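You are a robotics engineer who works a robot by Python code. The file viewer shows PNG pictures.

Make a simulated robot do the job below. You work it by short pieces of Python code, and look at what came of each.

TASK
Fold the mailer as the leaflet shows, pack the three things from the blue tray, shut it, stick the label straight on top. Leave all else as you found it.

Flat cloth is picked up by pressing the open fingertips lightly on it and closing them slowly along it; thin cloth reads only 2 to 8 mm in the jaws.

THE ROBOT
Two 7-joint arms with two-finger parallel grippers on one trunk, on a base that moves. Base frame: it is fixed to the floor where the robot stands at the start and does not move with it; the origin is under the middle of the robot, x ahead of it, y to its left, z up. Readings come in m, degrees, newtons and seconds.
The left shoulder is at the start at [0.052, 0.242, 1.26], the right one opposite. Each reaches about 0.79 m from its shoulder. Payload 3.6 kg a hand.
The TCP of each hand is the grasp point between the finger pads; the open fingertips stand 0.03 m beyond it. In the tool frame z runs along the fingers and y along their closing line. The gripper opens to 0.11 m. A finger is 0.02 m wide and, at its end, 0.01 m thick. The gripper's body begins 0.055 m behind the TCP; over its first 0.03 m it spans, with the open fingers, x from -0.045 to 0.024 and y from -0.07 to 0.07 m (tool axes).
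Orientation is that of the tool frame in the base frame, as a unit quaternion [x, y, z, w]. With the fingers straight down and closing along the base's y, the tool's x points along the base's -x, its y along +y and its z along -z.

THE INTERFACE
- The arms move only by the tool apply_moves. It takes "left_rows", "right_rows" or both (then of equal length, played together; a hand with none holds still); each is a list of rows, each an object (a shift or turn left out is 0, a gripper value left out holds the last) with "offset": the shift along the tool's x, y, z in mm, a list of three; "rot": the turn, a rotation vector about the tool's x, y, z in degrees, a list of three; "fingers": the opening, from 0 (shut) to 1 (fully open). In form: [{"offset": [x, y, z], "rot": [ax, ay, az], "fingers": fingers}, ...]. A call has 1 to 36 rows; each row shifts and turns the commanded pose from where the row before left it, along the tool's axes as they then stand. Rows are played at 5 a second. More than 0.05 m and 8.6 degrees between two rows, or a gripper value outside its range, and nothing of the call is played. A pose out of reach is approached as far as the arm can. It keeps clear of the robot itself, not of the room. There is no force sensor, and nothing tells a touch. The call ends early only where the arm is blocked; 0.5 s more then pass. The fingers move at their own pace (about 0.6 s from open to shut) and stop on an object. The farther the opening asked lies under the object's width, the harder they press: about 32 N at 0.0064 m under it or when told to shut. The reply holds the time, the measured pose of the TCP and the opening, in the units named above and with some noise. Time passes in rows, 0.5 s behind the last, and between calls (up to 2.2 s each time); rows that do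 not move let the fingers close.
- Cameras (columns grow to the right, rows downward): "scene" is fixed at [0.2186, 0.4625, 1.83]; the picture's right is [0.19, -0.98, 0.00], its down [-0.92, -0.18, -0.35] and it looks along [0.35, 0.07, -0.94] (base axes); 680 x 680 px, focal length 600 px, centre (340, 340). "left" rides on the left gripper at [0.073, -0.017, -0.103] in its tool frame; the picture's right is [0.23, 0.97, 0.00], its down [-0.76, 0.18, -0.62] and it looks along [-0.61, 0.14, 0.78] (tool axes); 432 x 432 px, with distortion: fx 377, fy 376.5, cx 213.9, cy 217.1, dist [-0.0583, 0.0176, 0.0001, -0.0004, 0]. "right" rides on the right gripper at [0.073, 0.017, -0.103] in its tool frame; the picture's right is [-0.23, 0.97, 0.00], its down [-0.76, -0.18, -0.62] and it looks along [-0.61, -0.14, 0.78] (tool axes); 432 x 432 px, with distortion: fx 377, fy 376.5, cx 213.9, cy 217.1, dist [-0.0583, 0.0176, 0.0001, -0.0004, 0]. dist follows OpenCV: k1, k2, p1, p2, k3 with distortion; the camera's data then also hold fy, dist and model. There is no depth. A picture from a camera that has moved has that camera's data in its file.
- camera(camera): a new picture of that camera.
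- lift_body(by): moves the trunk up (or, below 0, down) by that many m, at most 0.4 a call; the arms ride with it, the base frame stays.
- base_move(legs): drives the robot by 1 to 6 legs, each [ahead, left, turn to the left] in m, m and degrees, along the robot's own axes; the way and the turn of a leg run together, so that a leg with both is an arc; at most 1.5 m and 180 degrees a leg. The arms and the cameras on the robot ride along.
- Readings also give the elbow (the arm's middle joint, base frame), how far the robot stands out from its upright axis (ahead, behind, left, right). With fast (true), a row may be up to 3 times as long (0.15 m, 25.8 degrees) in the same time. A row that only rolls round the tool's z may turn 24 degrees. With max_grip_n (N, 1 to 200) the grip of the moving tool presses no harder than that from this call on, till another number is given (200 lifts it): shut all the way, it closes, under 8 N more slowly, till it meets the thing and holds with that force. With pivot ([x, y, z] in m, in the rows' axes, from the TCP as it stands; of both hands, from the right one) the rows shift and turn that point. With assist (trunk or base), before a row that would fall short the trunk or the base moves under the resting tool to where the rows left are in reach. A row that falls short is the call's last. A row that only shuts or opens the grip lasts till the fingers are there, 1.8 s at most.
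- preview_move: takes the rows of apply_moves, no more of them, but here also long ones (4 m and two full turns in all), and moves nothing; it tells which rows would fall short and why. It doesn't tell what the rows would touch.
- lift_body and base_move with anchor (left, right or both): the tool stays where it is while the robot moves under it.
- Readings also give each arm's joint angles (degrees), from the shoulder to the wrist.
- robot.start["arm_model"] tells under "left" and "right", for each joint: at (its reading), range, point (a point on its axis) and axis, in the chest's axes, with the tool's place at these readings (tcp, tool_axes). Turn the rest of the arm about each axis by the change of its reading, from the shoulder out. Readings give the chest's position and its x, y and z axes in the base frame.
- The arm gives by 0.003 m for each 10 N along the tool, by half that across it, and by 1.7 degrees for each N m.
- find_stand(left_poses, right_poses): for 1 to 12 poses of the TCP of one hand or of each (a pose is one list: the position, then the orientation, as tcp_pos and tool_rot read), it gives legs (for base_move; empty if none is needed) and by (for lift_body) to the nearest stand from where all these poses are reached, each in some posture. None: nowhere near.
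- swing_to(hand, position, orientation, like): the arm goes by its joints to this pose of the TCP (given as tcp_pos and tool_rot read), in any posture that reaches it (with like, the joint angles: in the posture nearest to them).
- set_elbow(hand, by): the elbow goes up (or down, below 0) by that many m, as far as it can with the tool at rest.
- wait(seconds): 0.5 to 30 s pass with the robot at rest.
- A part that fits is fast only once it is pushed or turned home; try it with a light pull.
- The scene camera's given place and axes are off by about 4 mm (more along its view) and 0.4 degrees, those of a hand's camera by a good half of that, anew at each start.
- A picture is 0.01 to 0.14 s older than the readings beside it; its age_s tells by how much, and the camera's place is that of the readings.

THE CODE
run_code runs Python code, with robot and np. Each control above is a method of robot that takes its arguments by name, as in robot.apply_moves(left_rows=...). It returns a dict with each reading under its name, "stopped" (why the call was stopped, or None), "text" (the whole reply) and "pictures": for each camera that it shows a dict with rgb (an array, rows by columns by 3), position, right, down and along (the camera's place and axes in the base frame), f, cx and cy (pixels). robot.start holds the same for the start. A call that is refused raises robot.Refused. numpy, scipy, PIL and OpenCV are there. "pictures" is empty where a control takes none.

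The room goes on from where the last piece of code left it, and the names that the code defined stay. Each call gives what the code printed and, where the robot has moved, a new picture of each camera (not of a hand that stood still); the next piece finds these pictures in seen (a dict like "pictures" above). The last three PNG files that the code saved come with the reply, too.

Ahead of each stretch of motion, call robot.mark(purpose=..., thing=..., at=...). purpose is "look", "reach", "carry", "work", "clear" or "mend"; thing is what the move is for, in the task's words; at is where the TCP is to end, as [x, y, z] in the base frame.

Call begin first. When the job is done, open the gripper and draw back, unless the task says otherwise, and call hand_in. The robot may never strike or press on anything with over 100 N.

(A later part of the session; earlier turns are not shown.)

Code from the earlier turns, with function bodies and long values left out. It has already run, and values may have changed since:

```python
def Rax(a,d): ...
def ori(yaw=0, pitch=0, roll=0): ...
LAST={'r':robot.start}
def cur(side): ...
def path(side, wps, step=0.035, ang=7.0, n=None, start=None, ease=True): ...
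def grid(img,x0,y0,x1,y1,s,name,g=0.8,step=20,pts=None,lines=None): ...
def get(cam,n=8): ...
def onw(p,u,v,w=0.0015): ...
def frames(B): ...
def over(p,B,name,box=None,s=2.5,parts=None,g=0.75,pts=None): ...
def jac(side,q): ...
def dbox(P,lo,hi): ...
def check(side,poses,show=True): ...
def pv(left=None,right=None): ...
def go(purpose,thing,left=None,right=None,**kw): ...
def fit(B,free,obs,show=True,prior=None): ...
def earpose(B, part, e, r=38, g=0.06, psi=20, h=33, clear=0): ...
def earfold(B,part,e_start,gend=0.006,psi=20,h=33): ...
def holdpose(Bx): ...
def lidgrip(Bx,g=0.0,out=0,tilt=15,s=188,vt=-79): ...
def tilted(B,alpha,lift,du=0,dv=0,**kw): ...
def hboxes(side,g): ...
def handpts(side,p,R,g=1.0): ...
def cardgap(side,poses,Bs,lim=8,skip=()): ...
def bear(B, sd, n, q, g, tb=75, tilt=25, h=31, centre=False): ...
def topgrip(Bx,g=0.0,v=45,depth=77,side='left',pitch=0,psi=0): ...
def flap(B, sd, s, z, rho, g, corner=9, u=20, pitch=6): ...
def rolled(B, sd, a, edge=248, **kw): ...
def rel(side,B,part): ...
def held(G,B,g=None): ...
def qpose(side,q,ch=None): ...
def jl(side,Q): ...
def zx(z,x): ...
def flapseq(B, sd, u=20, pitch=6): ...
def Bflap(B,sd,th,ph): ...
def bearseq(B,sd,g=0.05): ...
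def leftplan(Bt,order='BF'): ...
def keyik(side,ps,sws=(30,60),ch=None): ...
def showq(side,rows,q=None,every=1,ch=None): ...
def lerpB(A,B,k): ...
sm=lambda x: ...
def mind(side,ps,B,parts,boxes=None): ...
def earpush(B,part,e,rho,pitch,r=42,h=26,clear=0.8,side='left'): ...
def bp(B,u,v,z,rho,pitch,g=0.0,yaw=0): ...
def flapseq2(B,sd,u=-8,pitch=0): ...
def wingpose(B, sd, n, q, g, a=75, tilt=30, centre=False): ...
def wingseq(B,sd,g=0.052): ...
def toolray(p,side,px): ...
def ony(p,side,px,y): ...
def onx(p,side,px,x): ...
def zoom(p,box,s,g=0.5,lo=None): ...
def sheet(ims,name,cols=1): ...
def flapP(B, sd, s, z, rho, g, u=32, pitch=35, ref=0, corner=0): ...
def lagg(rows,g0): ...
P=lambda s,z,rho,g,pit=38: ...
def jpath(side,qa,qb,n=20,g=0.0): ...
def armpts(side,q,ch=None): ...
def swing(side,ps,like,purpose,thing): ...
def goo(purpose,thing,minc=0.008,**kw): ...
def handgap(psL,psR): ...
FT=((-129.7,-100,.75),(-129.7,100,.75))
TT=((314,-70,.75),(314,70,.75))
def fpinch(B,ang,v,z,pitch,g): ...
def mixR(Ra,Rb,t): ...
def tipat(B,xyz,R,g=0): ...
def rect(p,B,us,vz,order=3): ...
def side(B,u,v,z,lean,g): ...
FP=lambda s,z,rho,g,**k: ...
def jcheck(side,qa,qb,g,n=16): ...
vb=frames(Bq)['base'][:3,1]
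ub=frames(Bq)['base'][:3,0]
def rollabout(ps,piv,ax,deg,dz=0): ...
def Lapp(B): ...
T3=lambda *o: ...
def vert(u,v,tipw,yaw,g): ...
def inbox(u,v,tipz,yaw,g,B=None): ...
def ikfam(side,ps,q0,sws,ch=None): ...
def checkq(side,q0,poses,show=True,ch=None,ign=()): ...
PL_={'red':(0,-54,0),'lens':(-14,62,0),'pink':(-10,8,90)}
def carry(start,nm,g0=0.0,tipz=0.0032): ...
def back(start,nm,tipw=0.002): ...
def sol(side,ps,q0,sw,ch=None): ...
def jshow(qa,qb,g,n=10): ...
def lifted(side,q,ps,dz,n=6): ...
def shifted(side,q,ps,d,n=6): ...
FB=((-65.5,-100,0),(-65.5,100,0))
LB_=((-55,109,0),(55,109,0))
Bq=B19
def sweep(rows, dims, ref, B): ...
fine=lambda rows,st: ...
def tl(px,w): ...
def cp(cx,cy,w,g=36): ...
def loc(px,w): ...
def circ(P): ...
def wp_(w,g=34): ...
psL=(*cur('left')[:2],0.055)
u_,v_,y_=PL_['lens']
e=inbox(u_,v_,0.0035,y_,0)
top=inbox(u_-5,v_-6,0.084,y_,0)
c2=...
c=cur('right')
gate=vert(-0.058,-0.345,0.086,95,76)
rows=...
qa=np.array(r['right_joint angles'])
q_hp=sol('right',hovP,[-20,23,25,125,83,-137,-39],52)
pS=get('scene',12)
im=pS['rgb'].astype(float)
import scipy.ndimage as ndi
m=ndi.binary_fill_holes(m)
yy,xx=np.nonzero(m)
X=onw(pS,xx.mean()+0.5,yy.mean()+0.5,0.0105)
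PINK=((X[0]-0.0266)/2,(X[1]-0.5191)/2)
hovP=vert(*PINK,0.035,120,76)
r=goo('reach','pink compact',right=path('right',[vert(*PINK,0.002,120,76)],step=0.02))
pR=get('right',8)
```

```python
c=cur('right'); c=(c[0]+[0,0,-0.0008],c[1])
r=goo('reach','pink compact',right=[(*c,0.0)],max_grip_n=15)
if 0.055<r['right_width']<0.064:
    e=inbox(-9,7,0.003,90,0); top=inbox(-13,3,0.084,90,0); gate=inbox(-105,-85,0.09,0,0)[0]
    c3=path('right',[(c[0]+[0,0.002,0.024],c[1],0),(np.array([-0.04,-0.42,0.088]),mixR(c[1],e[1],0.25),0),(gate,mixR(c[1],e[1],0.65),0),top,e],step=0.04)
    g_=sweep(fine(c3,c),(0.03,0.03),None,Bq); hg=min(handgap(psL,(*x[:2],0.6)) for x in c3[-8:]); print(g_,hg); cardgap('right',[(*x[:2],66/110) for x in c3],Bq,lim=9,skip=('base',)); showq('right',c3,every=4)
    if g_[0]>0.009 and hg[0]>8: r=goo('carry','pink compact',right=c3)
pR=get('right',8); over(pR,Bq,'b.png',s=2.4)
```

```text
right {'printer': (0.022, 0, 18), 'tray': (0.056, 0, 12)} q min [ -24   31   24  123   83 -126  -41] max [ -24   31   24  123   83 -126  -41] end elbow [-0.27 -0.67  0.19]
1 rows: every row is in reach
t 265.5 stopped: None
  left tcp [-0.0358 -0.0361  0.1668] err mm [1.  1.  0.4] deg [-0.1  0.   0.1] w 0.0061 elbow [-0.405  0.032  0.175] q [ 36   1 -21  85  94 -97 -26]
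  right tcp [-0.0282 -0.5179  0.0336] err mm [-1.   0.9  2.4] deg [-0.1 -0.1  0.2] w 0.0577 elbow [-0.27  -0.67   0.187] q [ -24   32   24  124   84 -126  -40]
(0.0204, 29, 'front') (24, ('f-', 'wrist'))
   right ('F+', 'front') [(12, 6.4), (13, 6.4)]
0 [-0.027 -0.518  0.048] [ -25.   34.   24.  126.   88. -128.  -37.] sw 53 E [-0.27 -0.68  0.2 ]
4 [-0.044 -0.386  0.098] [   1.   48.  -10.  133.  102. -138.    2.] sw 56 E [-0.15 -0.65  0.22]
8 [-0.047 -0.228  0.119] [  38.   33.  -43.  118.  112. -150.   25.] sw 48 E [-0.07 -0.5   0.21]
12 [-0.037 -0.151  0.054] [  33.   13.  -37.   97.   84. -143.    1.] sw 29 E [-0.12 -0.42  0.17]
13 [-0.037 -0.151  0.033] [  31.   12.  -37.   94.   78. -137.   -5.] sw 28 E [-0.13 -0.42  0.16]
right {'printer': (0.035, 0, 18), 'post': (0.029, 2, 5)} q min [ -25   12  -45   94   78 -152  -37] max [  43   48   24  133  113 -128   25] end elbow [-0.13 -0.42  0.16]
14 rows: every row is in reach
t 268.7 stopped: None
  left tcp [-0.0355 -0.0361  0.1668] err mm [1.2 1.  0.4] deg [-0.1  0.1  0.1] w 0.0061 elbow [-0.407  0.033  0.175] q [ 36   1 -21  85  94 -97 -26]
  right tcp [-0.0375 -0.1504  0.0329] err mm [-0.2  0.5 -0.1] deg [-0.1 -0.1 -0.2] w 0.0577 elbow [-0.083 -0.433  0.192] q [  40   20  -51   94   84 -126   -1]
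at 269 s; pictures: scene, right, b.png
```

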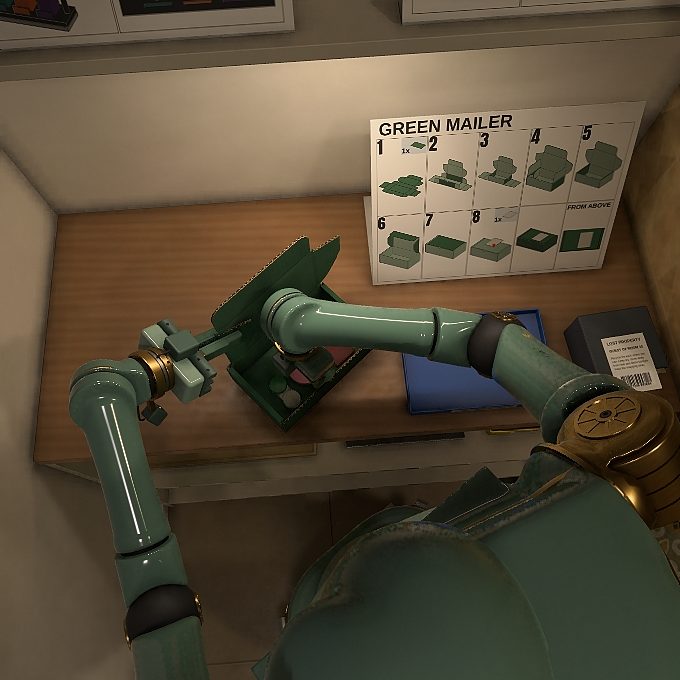

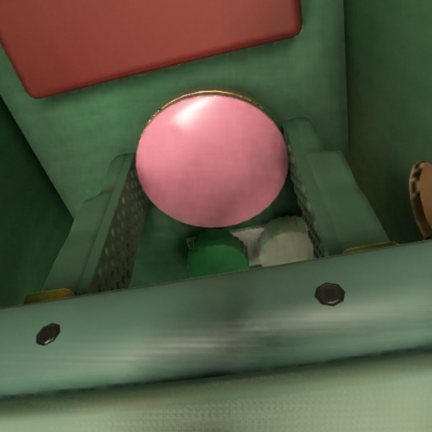

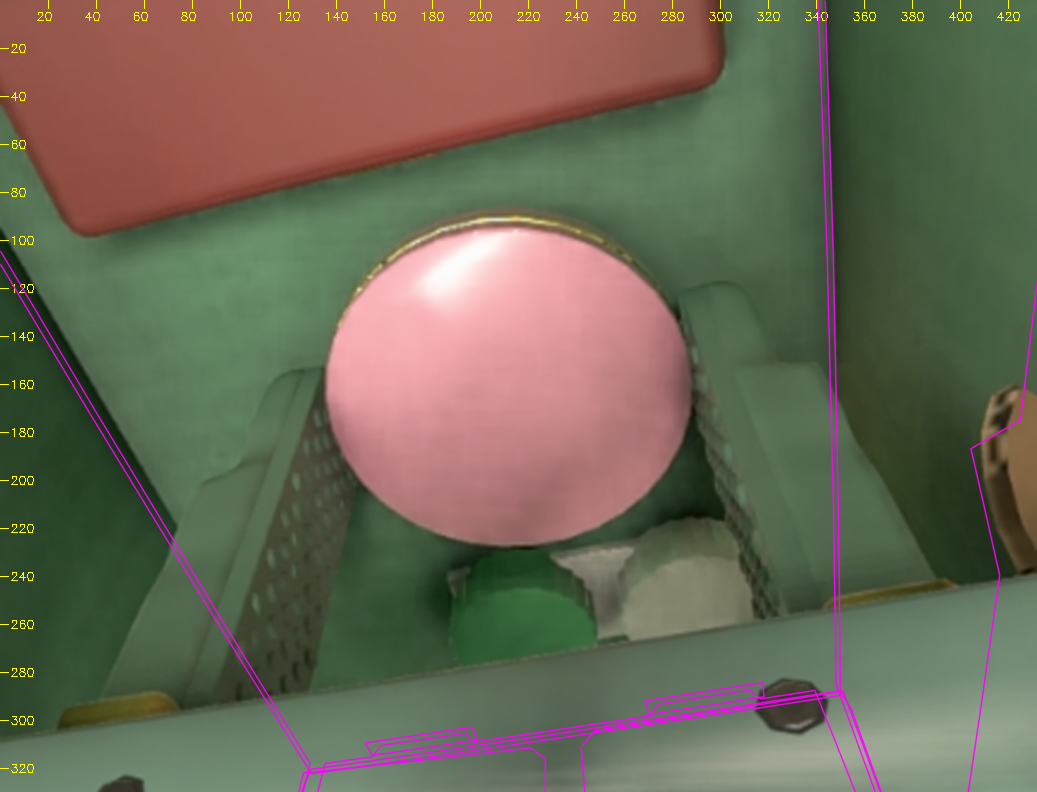

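```python
def peg(B,part,uv,R,side=-1,extra=0.0):
    # closed fingertips touching a panel's outer face (model z<0 side) at panel point uv
    F=frames(B)[part]; N=side*F[:3,2]; X=(F@[uv[0],uv[1],0.75,1])[:3]/1000; n=R.T@N
    h=max(0.01*abs(n[0])+0.0095*abs(n[1]),0.01*abs(n[0])+0.016*abs(n[1])+0.026*n[2])
    return (X+N*(h+0.00135+extra)-0.03*R[:,2],R,0.0)
def Rbox(B,lean,roll): return frames(B)['base'][:3,:3]@Rax('y',-roll)@ori(90,lean,0)
def lidturn(B,ps,dl):
    F0=frames(B)['lid']; F1=frames(dict(B,lid=B['lid']+dl))['lid']; D=F1@np.linalg.inv(F0)
    return ((D@np.r_[ps[0]*1000,1])[:3]/1000,D[:3,:3]@ps[1],*ps[2:])
Rw=Rbox(Bq,18,0)
wingrows=lambda B:[peg(dict(B,wingR=e),'wingR',(130+64,-97-d_),Rw) for e,d_ in ((3,43),(18,42),(36,41),(55,40),(73,39),(88,38),(97,38))]
c=cur('right'); w0=peg(Bq,'wingR',(194,-140),Rw,extra=0.007)
A_rows=[(c[0],c[1],65/110)]+path('right',[(c[0]+[0,0,0.035],c[1],65/110),tipat(Bq,(-20,-8,88),c[1],45/110),tipat(Bq,(-5,-105,135),Rbox(Bq,12,0),0.1),tipat(Bq,(45,-170,170),Rw,0),tipat(Bq,(86,-166,168),Rw,0),w0],start=(c[0],c[1],65/110),step=0.04)
cardgap('right',A_rows,Bq,lim=9,skip=('base',)); qn=np.array(LAST['r']['right_joint angles']); q=checkq('right',qn,A_rows)
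Wr=wingrows(Bq); cardgap('right',Wr,[dict(Bq,wingR=e) for e in (3,18,36,55,73,88,97)],lim=9,skip=('wingR',)); q=checkq('right',q,Wr)
cL=(*cur('left')[:2],0.0); dls=(3,8,15,22,29,34)
Bs=[dict(Bq,lid=Bq['lid']+d_,wingR=97) for d_ in dls]; Cr=[peg(Bx,'wingR',(194+d_*0.4,-135),Rw) for Bx,d_ in zip(Bs,dls)]; cardgap('right',Cr,Bs,lim=9,skip=('wingR',)); q=checkq('right',q,Cr)
B33=dict(Bq,lid=180-33-Bq['back']-0,wingR=90); print(B33['lid'])
Rt_=Rbox(Bq,14,35); ths=(0,12,26,42,58,74,88,98,104); tk=lambda B,th,ex=0:peg(dict(B,tuck=th),'tuck',(254+np.interp(th,[0,104],[40,28]),45),Rt_,extra=ex)
Dr=path('right',[tipat(Bq,(-45,-122,140),Rbox(Bq,18,8)),tipat(Bq,(-70,-108,195),Rbox(Bq,17,18)),tipat(Bq,(-72,-20,195),Rbox(Bq,15,30)),tk(B33,0,0.006)],start=Cr[-1],step=0.04)
BD=[dict(Bq,wingR=90,lid=np.interp(i,[0,1,4],[Bs[-1]['lid']]*2+[B33['lid']])) for i in range(len(Dr))]; cardgap('right',Dr,BD,lim=9); q=checkq('right',q,Dr)
Er=[tk(B33,th) for th in ths]; cardgap('right',Er,[dict(B33,tuck=th) for th in ths],lim=9,skip=('tuck',)); q=checkq('right',q,Er)
L33=lidturn(Bq,cL,B33['lid']-Bq['lid']); print(min(handgap((*L33[:2],0.055),x) for x in Er+Dr[-3:]))
qL=np.array(LAST['r']['left_joint angles']); Ls=[lidturn(Bq,cL,d_) for d_ in np.arange(4,75,7)]; checkq('left',qL,Ls); cardgap('left',[(*x[:2],0.055) for x in Ls],[dict(Bq,lid=Bq['lid']+d_) for d_ in np.arange(4,75,7)],lim=9,skip=('lid','wingL','tuck'))
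```

```text
right ('F+', 'front') [(0, 6.9), (1, 7.1)]
   right ('F+', 'wingR') [(12, 8.2)]
  n 13 {'leaf4': (0.0, 10, 40)} lim (6, 26) end [  54   28  -27   71  109 -133  -27] sw 39 E [-0.02 -0.45  0.27]
  n 7 {'leaf4': (0.001, 0, 39)} lim (6, 30) end [  45   35  -30   94  115 -132  -13] sw 46 E [-0.04 -0.5   0.25]
   right ('box', 'tuck') [(1, 5.9), (2, 0.0), (3, 0.0), (4, 0.0), (5, 0.0)]
  n 6 {} lim (6, 32) end [  37   39  -28  102  113 -129  -13] sw 48 E [-0.05 -0.53  0.23]
58.42
   right ('box', 'tuck') [(0, 5.5)]
   right ('f+', 'wingR') [(0, 6.0)]
   right ('f-', 'wingR') [(0, 6.0)]
   right ('f+', 'tuck') [(8, 8.5)]
  n 9 {} lim (4, -3) end [  24   26  -40  144   67 -127    3] sw 34 E [-0.12 -0.5   0.16]
  n 9 {'printer': (0.031, 4, 5)} lim (4, 0) end [  18   30  -43  137   50 -106   -9] sw 36 E [-0.14 -0.53  0.16]
(31, ('f-', 'f-'))
  n 11 {'table': (0.038, 10, 16)} lim (2, 24) end [   0    7  -30  105   67  -34 -124] sw 5 E [-0.57 -0.05  0.12]
   left ('F-', 'outL') [(10, 7.1)]
   left ('F-', 'spL') [(10, 5.4)]
   left ('F-', 'innL') [(10, 5.4)]
at 269 s; pictures: none, as the robot has not moved
```

```python
def Rb2(B,lean,roll,yaw=90): return frames(B)['base'][:3,:3]@Rax('y',-roll)@Rax('x',lean)@ori(yaw,0,0)
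es=(3,18,36,55,73,88,97); ds=(43,42,41,40,39,38,38); Rws=[Rb2(Bq,l,0,y) for l,y in zip(np.linspace(18,27,7),np.linspace(52,86,7))]
def wingrows(B): return [peg(dict(B,wingR=e),'wingR',(130+64,-97-d_),R_) for e,d_,R_ in zip(es,ds,Rws)]
w0=peg(Bq,'wingR',(194,-140),Rws[0],extra=0.007)
A_rows=[(c[0],c[1],65/110)]+path('right',[(c[0]+[0,0,0.035],c[1],65/110),tipat(Bq,(-20,-8,88),c[1],45/110),tipat(Bq,(-10,-110,130),Rb2(Bq,10,0,70),0.1),tipat(Bq,(42,-172,165),Rb2(Bq,14,0,55),0),tipat(Bq,(88,-170,165),Rb2(Bq,15,0,52),0),w0],start=(c[0],c[1],65/110),step=0.04)
cardgap('right',A_rows,Bq,lim=9,skip=('base',)); q=checkq('right',qn,A_rows)
Wr=wingrows(Bq); cardgap('right',Wr,[dict(Bq,wingR=e) for e in es],lim=9,skip=('wingR',)); q=checkq('right',q,Wr)
Cr=[peg(Bx,'wingR',(194+d_*0.4,-135),Rws[-1]) for Bx,d_ in zip(Bs,dls)]; cardgap('right',Cr,Bs,lim=9,skip=('wingR',)); q=checkq('right',q,Cr)
Rt_=Rb2(Bq,0,15,86)
Dr=path('right',[tipat(Bq,(-35,-126,145),Rb2(Bq,19,0,86)),tipat(Bq,(-50,-114,198),Rb2(Bq,11,3,86)),tipat(Bq,(-62,-20,198),Rb2(Bq,3,10,86)),tk(B33,0,0.006)],start=Cr[-1],step=0.04)
BD=[dict(Bq,wingR=90,lid=np.interp(i,[0,1,4],[Bs[-1]['lid']]*2+[B33['lid']])) for i in range(len(Dr))]; cardgap('right',Dr,BD,lim=9); q=checkq('right',q,Dr)
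Er=[tk(B33,th) for th in ths]; cardgap('right',Er,[dict(B33,tuck=th) for th in ths],lim=9,skip=('tuck',)); q=checkq('right',q,Er)
print(min(handgap((*L33[:2],0.055),x) for x in Er+Dr[-3:]))
```

```text
right ('F+', 'front') [(0, 6.9), (1, 7.1)]
   right ('F+', 'wingR') [(12, 8.2)]
  n 13 {'leaf4': (0.015, 9, 16)} lim (6, 25) end [  57   31  -34   70  110 -127    8] sw 46 E [-0.01 -0.46  0.28]
  n 7 {'leaf3': (0.037, 2, 16), 'leaf4': (0.014, 1, 15)} lim (6, 37) end [  43   36  -25   91  118 -127  -17] sw 44 E [-0.04 -0.51  0.24]
   right ('box', 'tuck') [(5, 8.5)]
  n 6 {'leaf3': (0.04, 0, 40)} lim (6, 37) end [  34   39  -22   99  117 -124  -17] sw 46 E [-0.06 -0.54  0.22]
   right ('f+', 'wingR') [(0, 7.5)]
   right ('f-', 'wingR') [(0, 8.1)]
   right ('f+', 'tuck') [(8, 8.4)]
  n 9 {} lim (4, 13) end [  62   29  -67  129  109 -142   48] sw 62 E [-0.01 -0.43  0.28]
  n 9 {} lim (4, 14) end [  49   27  -63  125   92 -137   36] sw 54 E [-0.05 -0.45  0.23]
(27, ('f-', 'f-'))
at 269 s; pictures: none, as the robot has not moved
```

```python
r=goo('reach','mailer right wing',right=A_rows,max_grip_n=200)
pS=get('scene',12); pR=get('right',8); pL=get('left',8)
over(pS,Bq,'a.png',box=(180,190,440,450),s=3.6); over(pR,Bq,'b.png',s=2.4)
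```

```text
right {'Bwall': (0.057, 10, 10), 'leaf3': (0.05, 12, 16), 'leaf4': (0.015, 9, 16)} q min [  39   21  -53   70   83 -139   -2] max [  61   44  -34  110  121 -125   19] end elbow [-0.01 -0.46  0.28]
13 rows: every row is in reach
t 272.0 stopped: None
  left tcp [-0.0355 -0.0361  0.1668] err mm [1.2 1.  0.4] deg [-0.2  0.1  0. ] w 0.0061 elbow [-0.406  0.031  0.174] q [ 36   1 -21  85  94 -97 -26]
  right tcp [ 0.1425 -0.2031  0.1576] err mm [-0.3 -0.2  0.2] deg [ 0.1  0.  -0.1] w 0.0 elbow [-0.01  -0.457  0.279] q [  57   31  -34   70  111 -127    9]
at 272 s; pictures: scene, right, a.png, b.png
```

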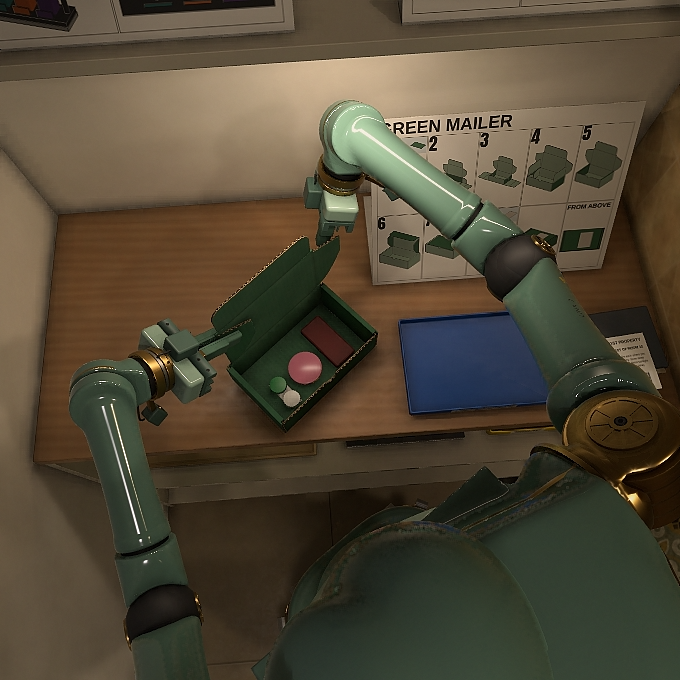

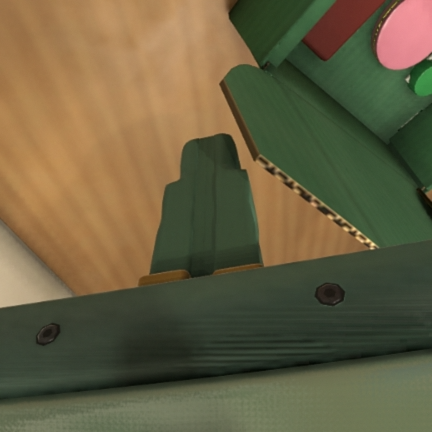

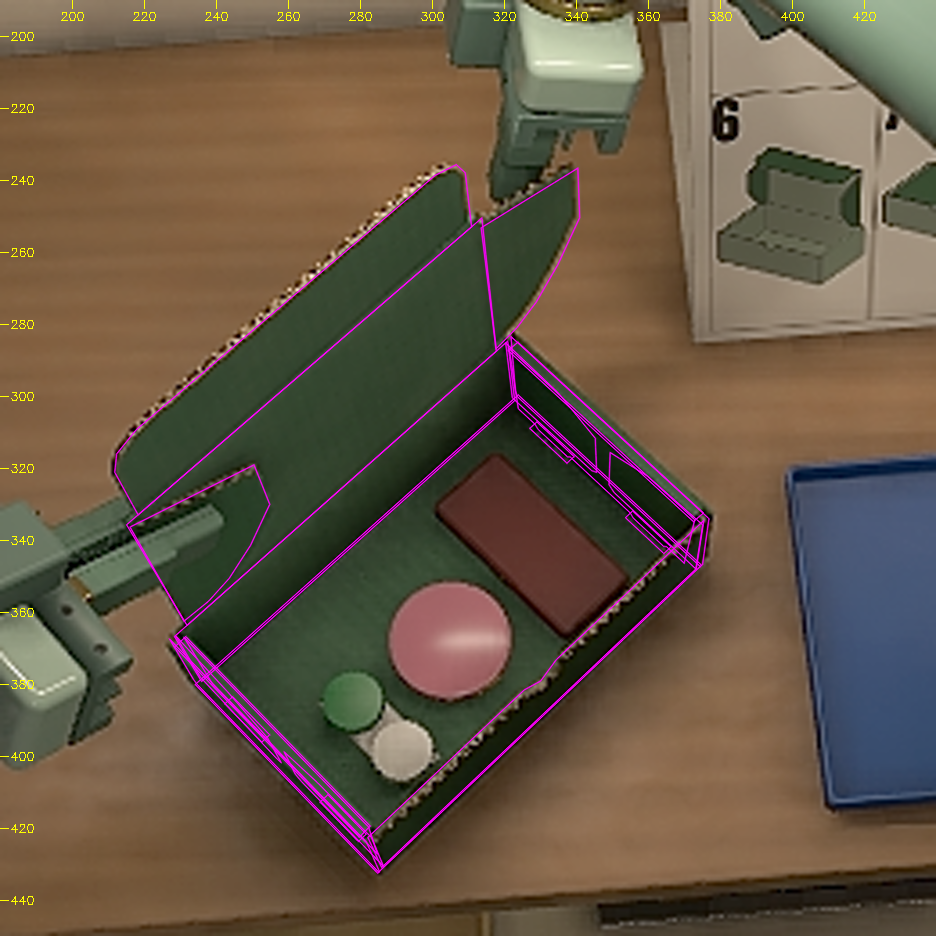

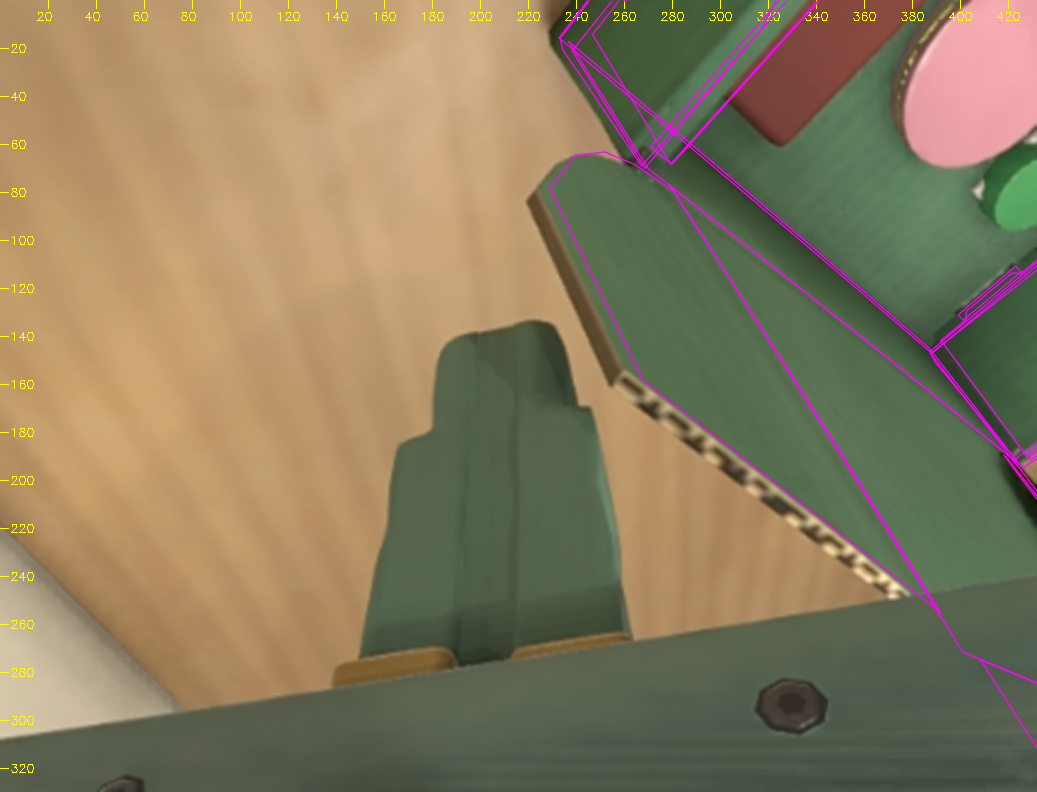

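```python
r=goo('work','mailer right wing',right=Wr)
pS=get('scene',12); pR=get('right',8); pL=get('left',8)
Bx=dict(Bq,wingR=97)
over(pS,Bx,'a.png',box=(180,190,440,450),s=3.6); over(pR,Bx,'b.png',s=2.4); over(pL,Bx,'c.png',s=2.4)
```

```text
right {'leaf3': (0.037, 2, 16), 'leaf4': (0.014, 1, 15)} q min [  43   33  -34   74  112 -127  -16] max [  56   38  -25   91  119 -127   10] end elbow [-0.04 -0.51  0.24]
7 rows: every row is in reach
t 273.9 stopped: None
  left tcp [-0.0359 -0.0358  0.1668] err mm [0.9 1.2 0.4] deg [-0.2  0.1 -0.1] w 0.0062 elbow [-0.408  0.033  0.174] q [ 36   1 -21  85  94 -97 -26]
  right tcp [ 0.0706 -0.2211  0.1568] err mm [-0.4  0.1  0. ] deg [-0.2 -0.2 -0.1] w 0.0 elbow [-0.04  -0.507  0.241] q [  43   36  -26   92  118 -127  -16]
at 274 s; pictures: scene, right, a.png, b.png, c.png
```

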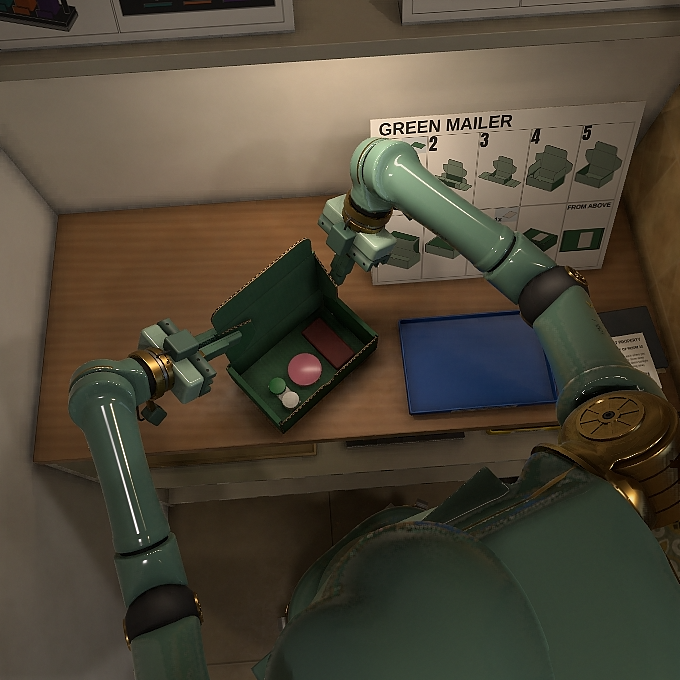

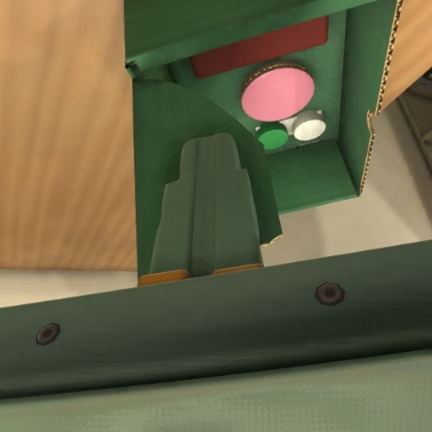

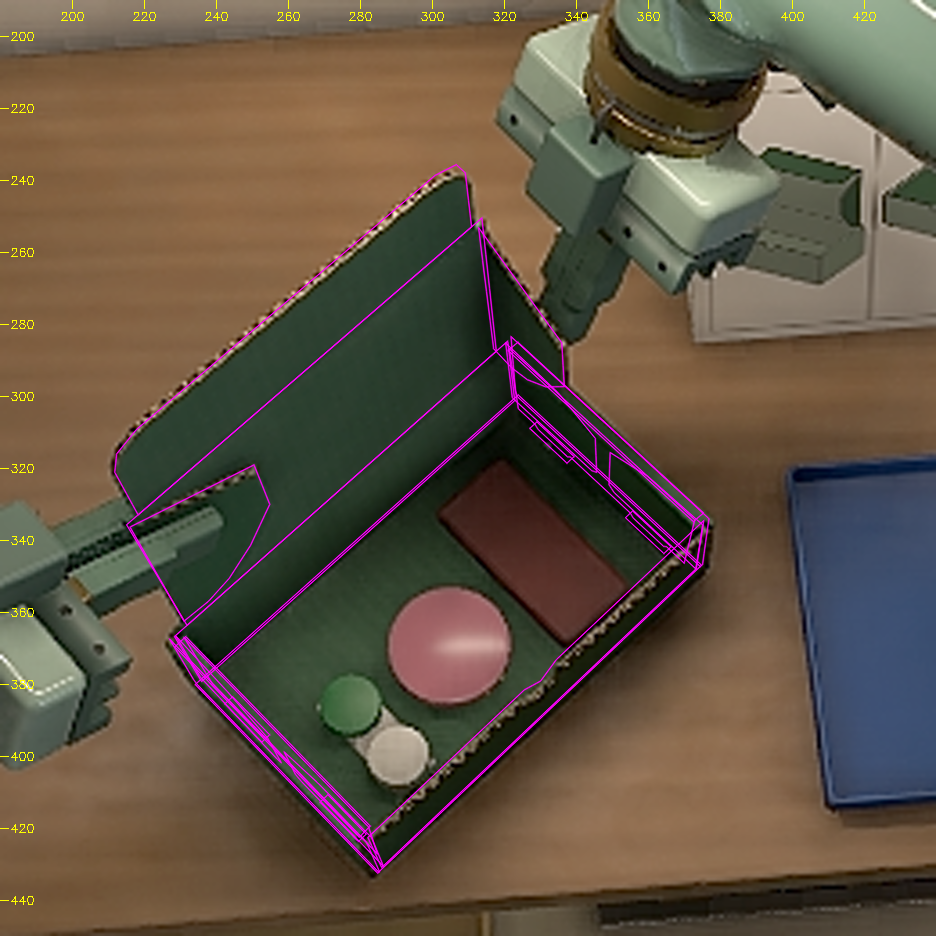

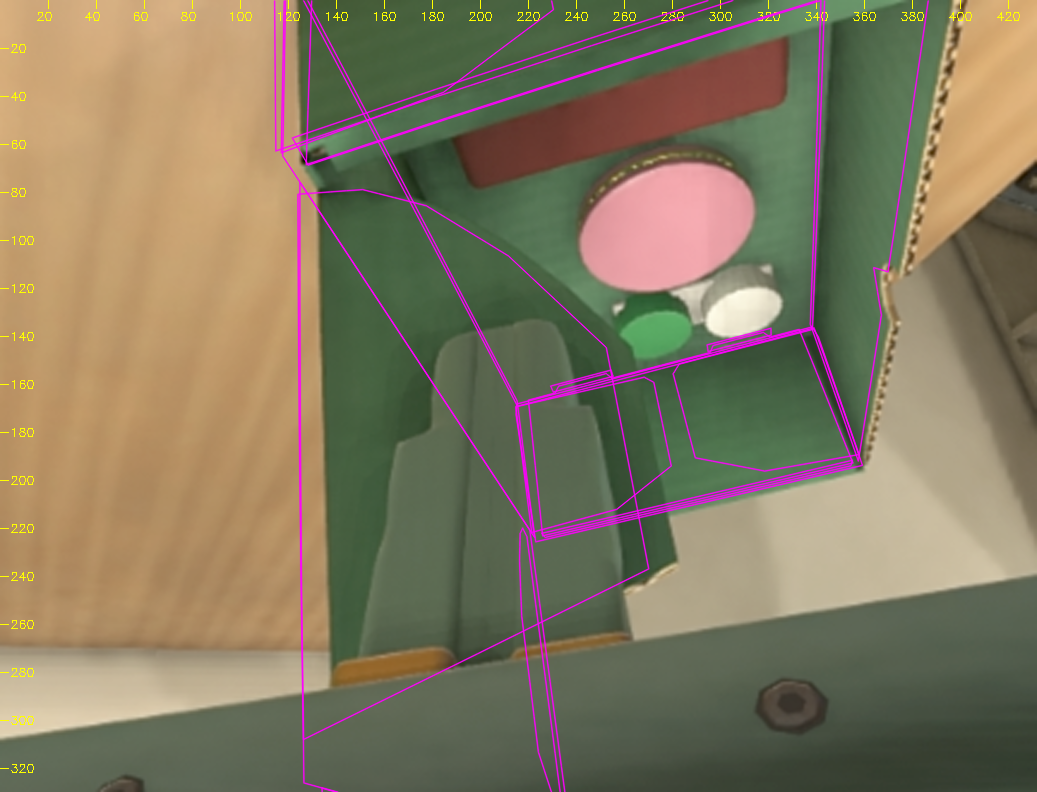

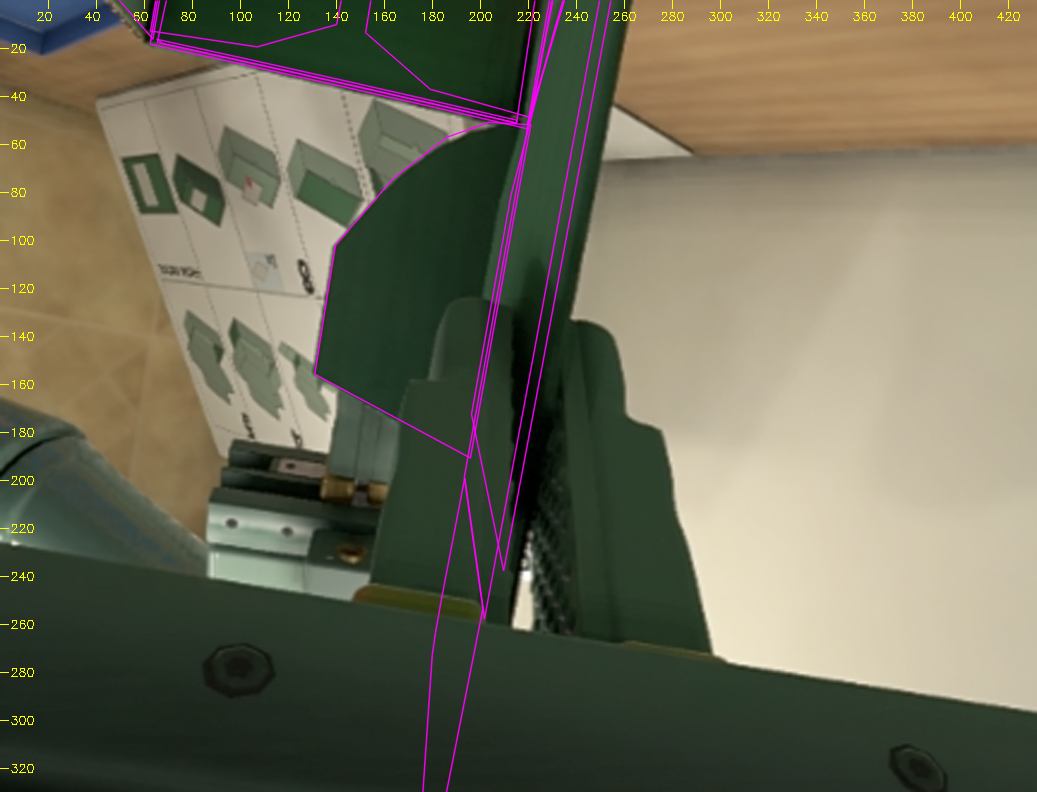

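```python
obs=[(pR,'front',FT,(398.5,10)),(pR,'front',FT,(362.5,180)),(pR,'lid',((140,-97,-0.6),(250,-97,-0.6)),(133,95)),(pR,'lid',((140,-97,-0.6),(250,-97,-0.6)),(138,275)),(pR,'wingR',(228,-154,-0.6),(282,237)),
(pS,'base',FB,(290,428.3)),(pS,'base',FB,(368,356)),(pS,'base',LB_,(240,387)),(pS,'base',LB_,(275,423.7)),(pS,'front',FT,(290,416.3)),(pS,'front',FT,(365,347.7)),(pS,'tuck',TT,(225,302.5)),(pS,'tuck',TT,(290,249.3)),(pS,'wingL',(228,154,0.75),(250.5,320.3)),(pR,'base',((-55,99.7,2),(55,99.7,2)),(330,139.5))]
B20=fit(dict(Bq,wingR=96),['u','v','yaw','back','front','lid','wingR'],obs,prior={'back':0.5,'u':0.2,'v':0.2})
over(pS,B20,'a.png',box=(180,190,440,450),s=3.6)
```

```text
{'u': -29.15, 'v': -148.6, 'yaw': 38.99, 'back': 90.21, 'front': 87.57, 'lid': -1.7, 'wingR': 98.02} res [-0.3 -0.4 -0.3 -2.8  1.2  0.1 -0.2  0.9  1.5  2.5  0.5  1.2  0.2  0.4 -0.1  0.6 -1.5]
at 274 s; pictures: a.png
```

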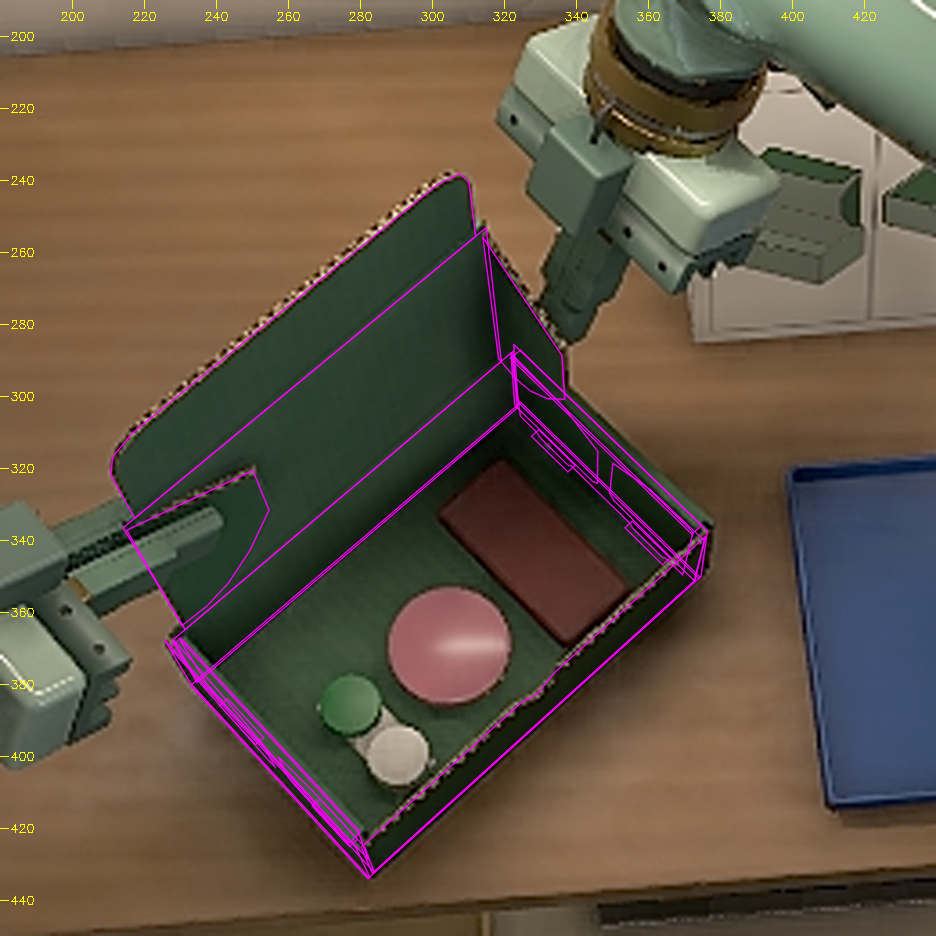

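```python
Bq=dict(Bq,u=-28.0,v=-149.7,yaw=39.3,back=89.3,lid=-0.6,front=88.3,wingR=97); Fi=np.linalg.inv(frames(Bq)['base'])
cL=(*cur('left')[:2],0.0); dls=(2.5,7.5,14,21,28,33,35)
Bs=[dict(Bq,lid=Bq['lid']+d_) for d_ in dls]; Rw2=[Rb2(Bq,l,0,86) for l in np.linspace(28,31,7)]
Cr=[peg(Bx,'wingR',(194+d_*0.4,-135),R_) for Bx,d_,R_ in zip(Bs,dls,Rw2)]; Cl=[lidturn(Bq,cL,d_) for d_ in dls]
print(Cr[0][0]-cur('right')[0]); cardgap('right',Cr,Bs,lim=12,skip=('wingR',))
r=goo('work','mailer lid',left=Cl,right=Cr,at=Cl)
pS=get('scene',12); pR=get('right',8); pL=get('left',8); Bx=Bs[-1]
over(pS,Bx,'a.png',box=(180,210,440,470),s=3.6); over(pR,Bx,'b.png',s=2.4); over(pL,Bx,'c.png',s=2.4)
```

```text
[-0.0057 -0.0035 -0.0008]
left {} q min [ 14   0 -22  88  70 -96 -59] max [ 34   1 -21 108  92 -78 -28] end elbow [-0.49 -0.03  0.13]
right {'leaf3': (0.042, 0, 40), 'leaf4': (0.048, 0, 10)} q min [  31   36  -24   93  118 -126  -19] max [  41   39  -19   99  119 -122  -16] end elbow [-0.07 -0.54  0.22]
7 rows: every row is in reach
t 275.7 stopped: None
  left tcp [-0.0799 -0.0724  0.15  ] err mm [1.7 1.3 2.2] deg [-0.   0.1  0.2] w 0.0061 elbow [-0.49  -0.029  0.126] q [ 15   1 -23 109  70 -78 -58]
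  right tcp [ 0.0381 -0.2479  0.1338] err mm [-0.5  0.2 -0.5] deg [ 0.  -0.2 -0. ] w 0.0 elbow [-0.071 -0.544  0.212] q [  31   38  -19  100  118 -123  -18]
at 276 s; pictures: scene, right, left, a.png, b.png, c.png
```

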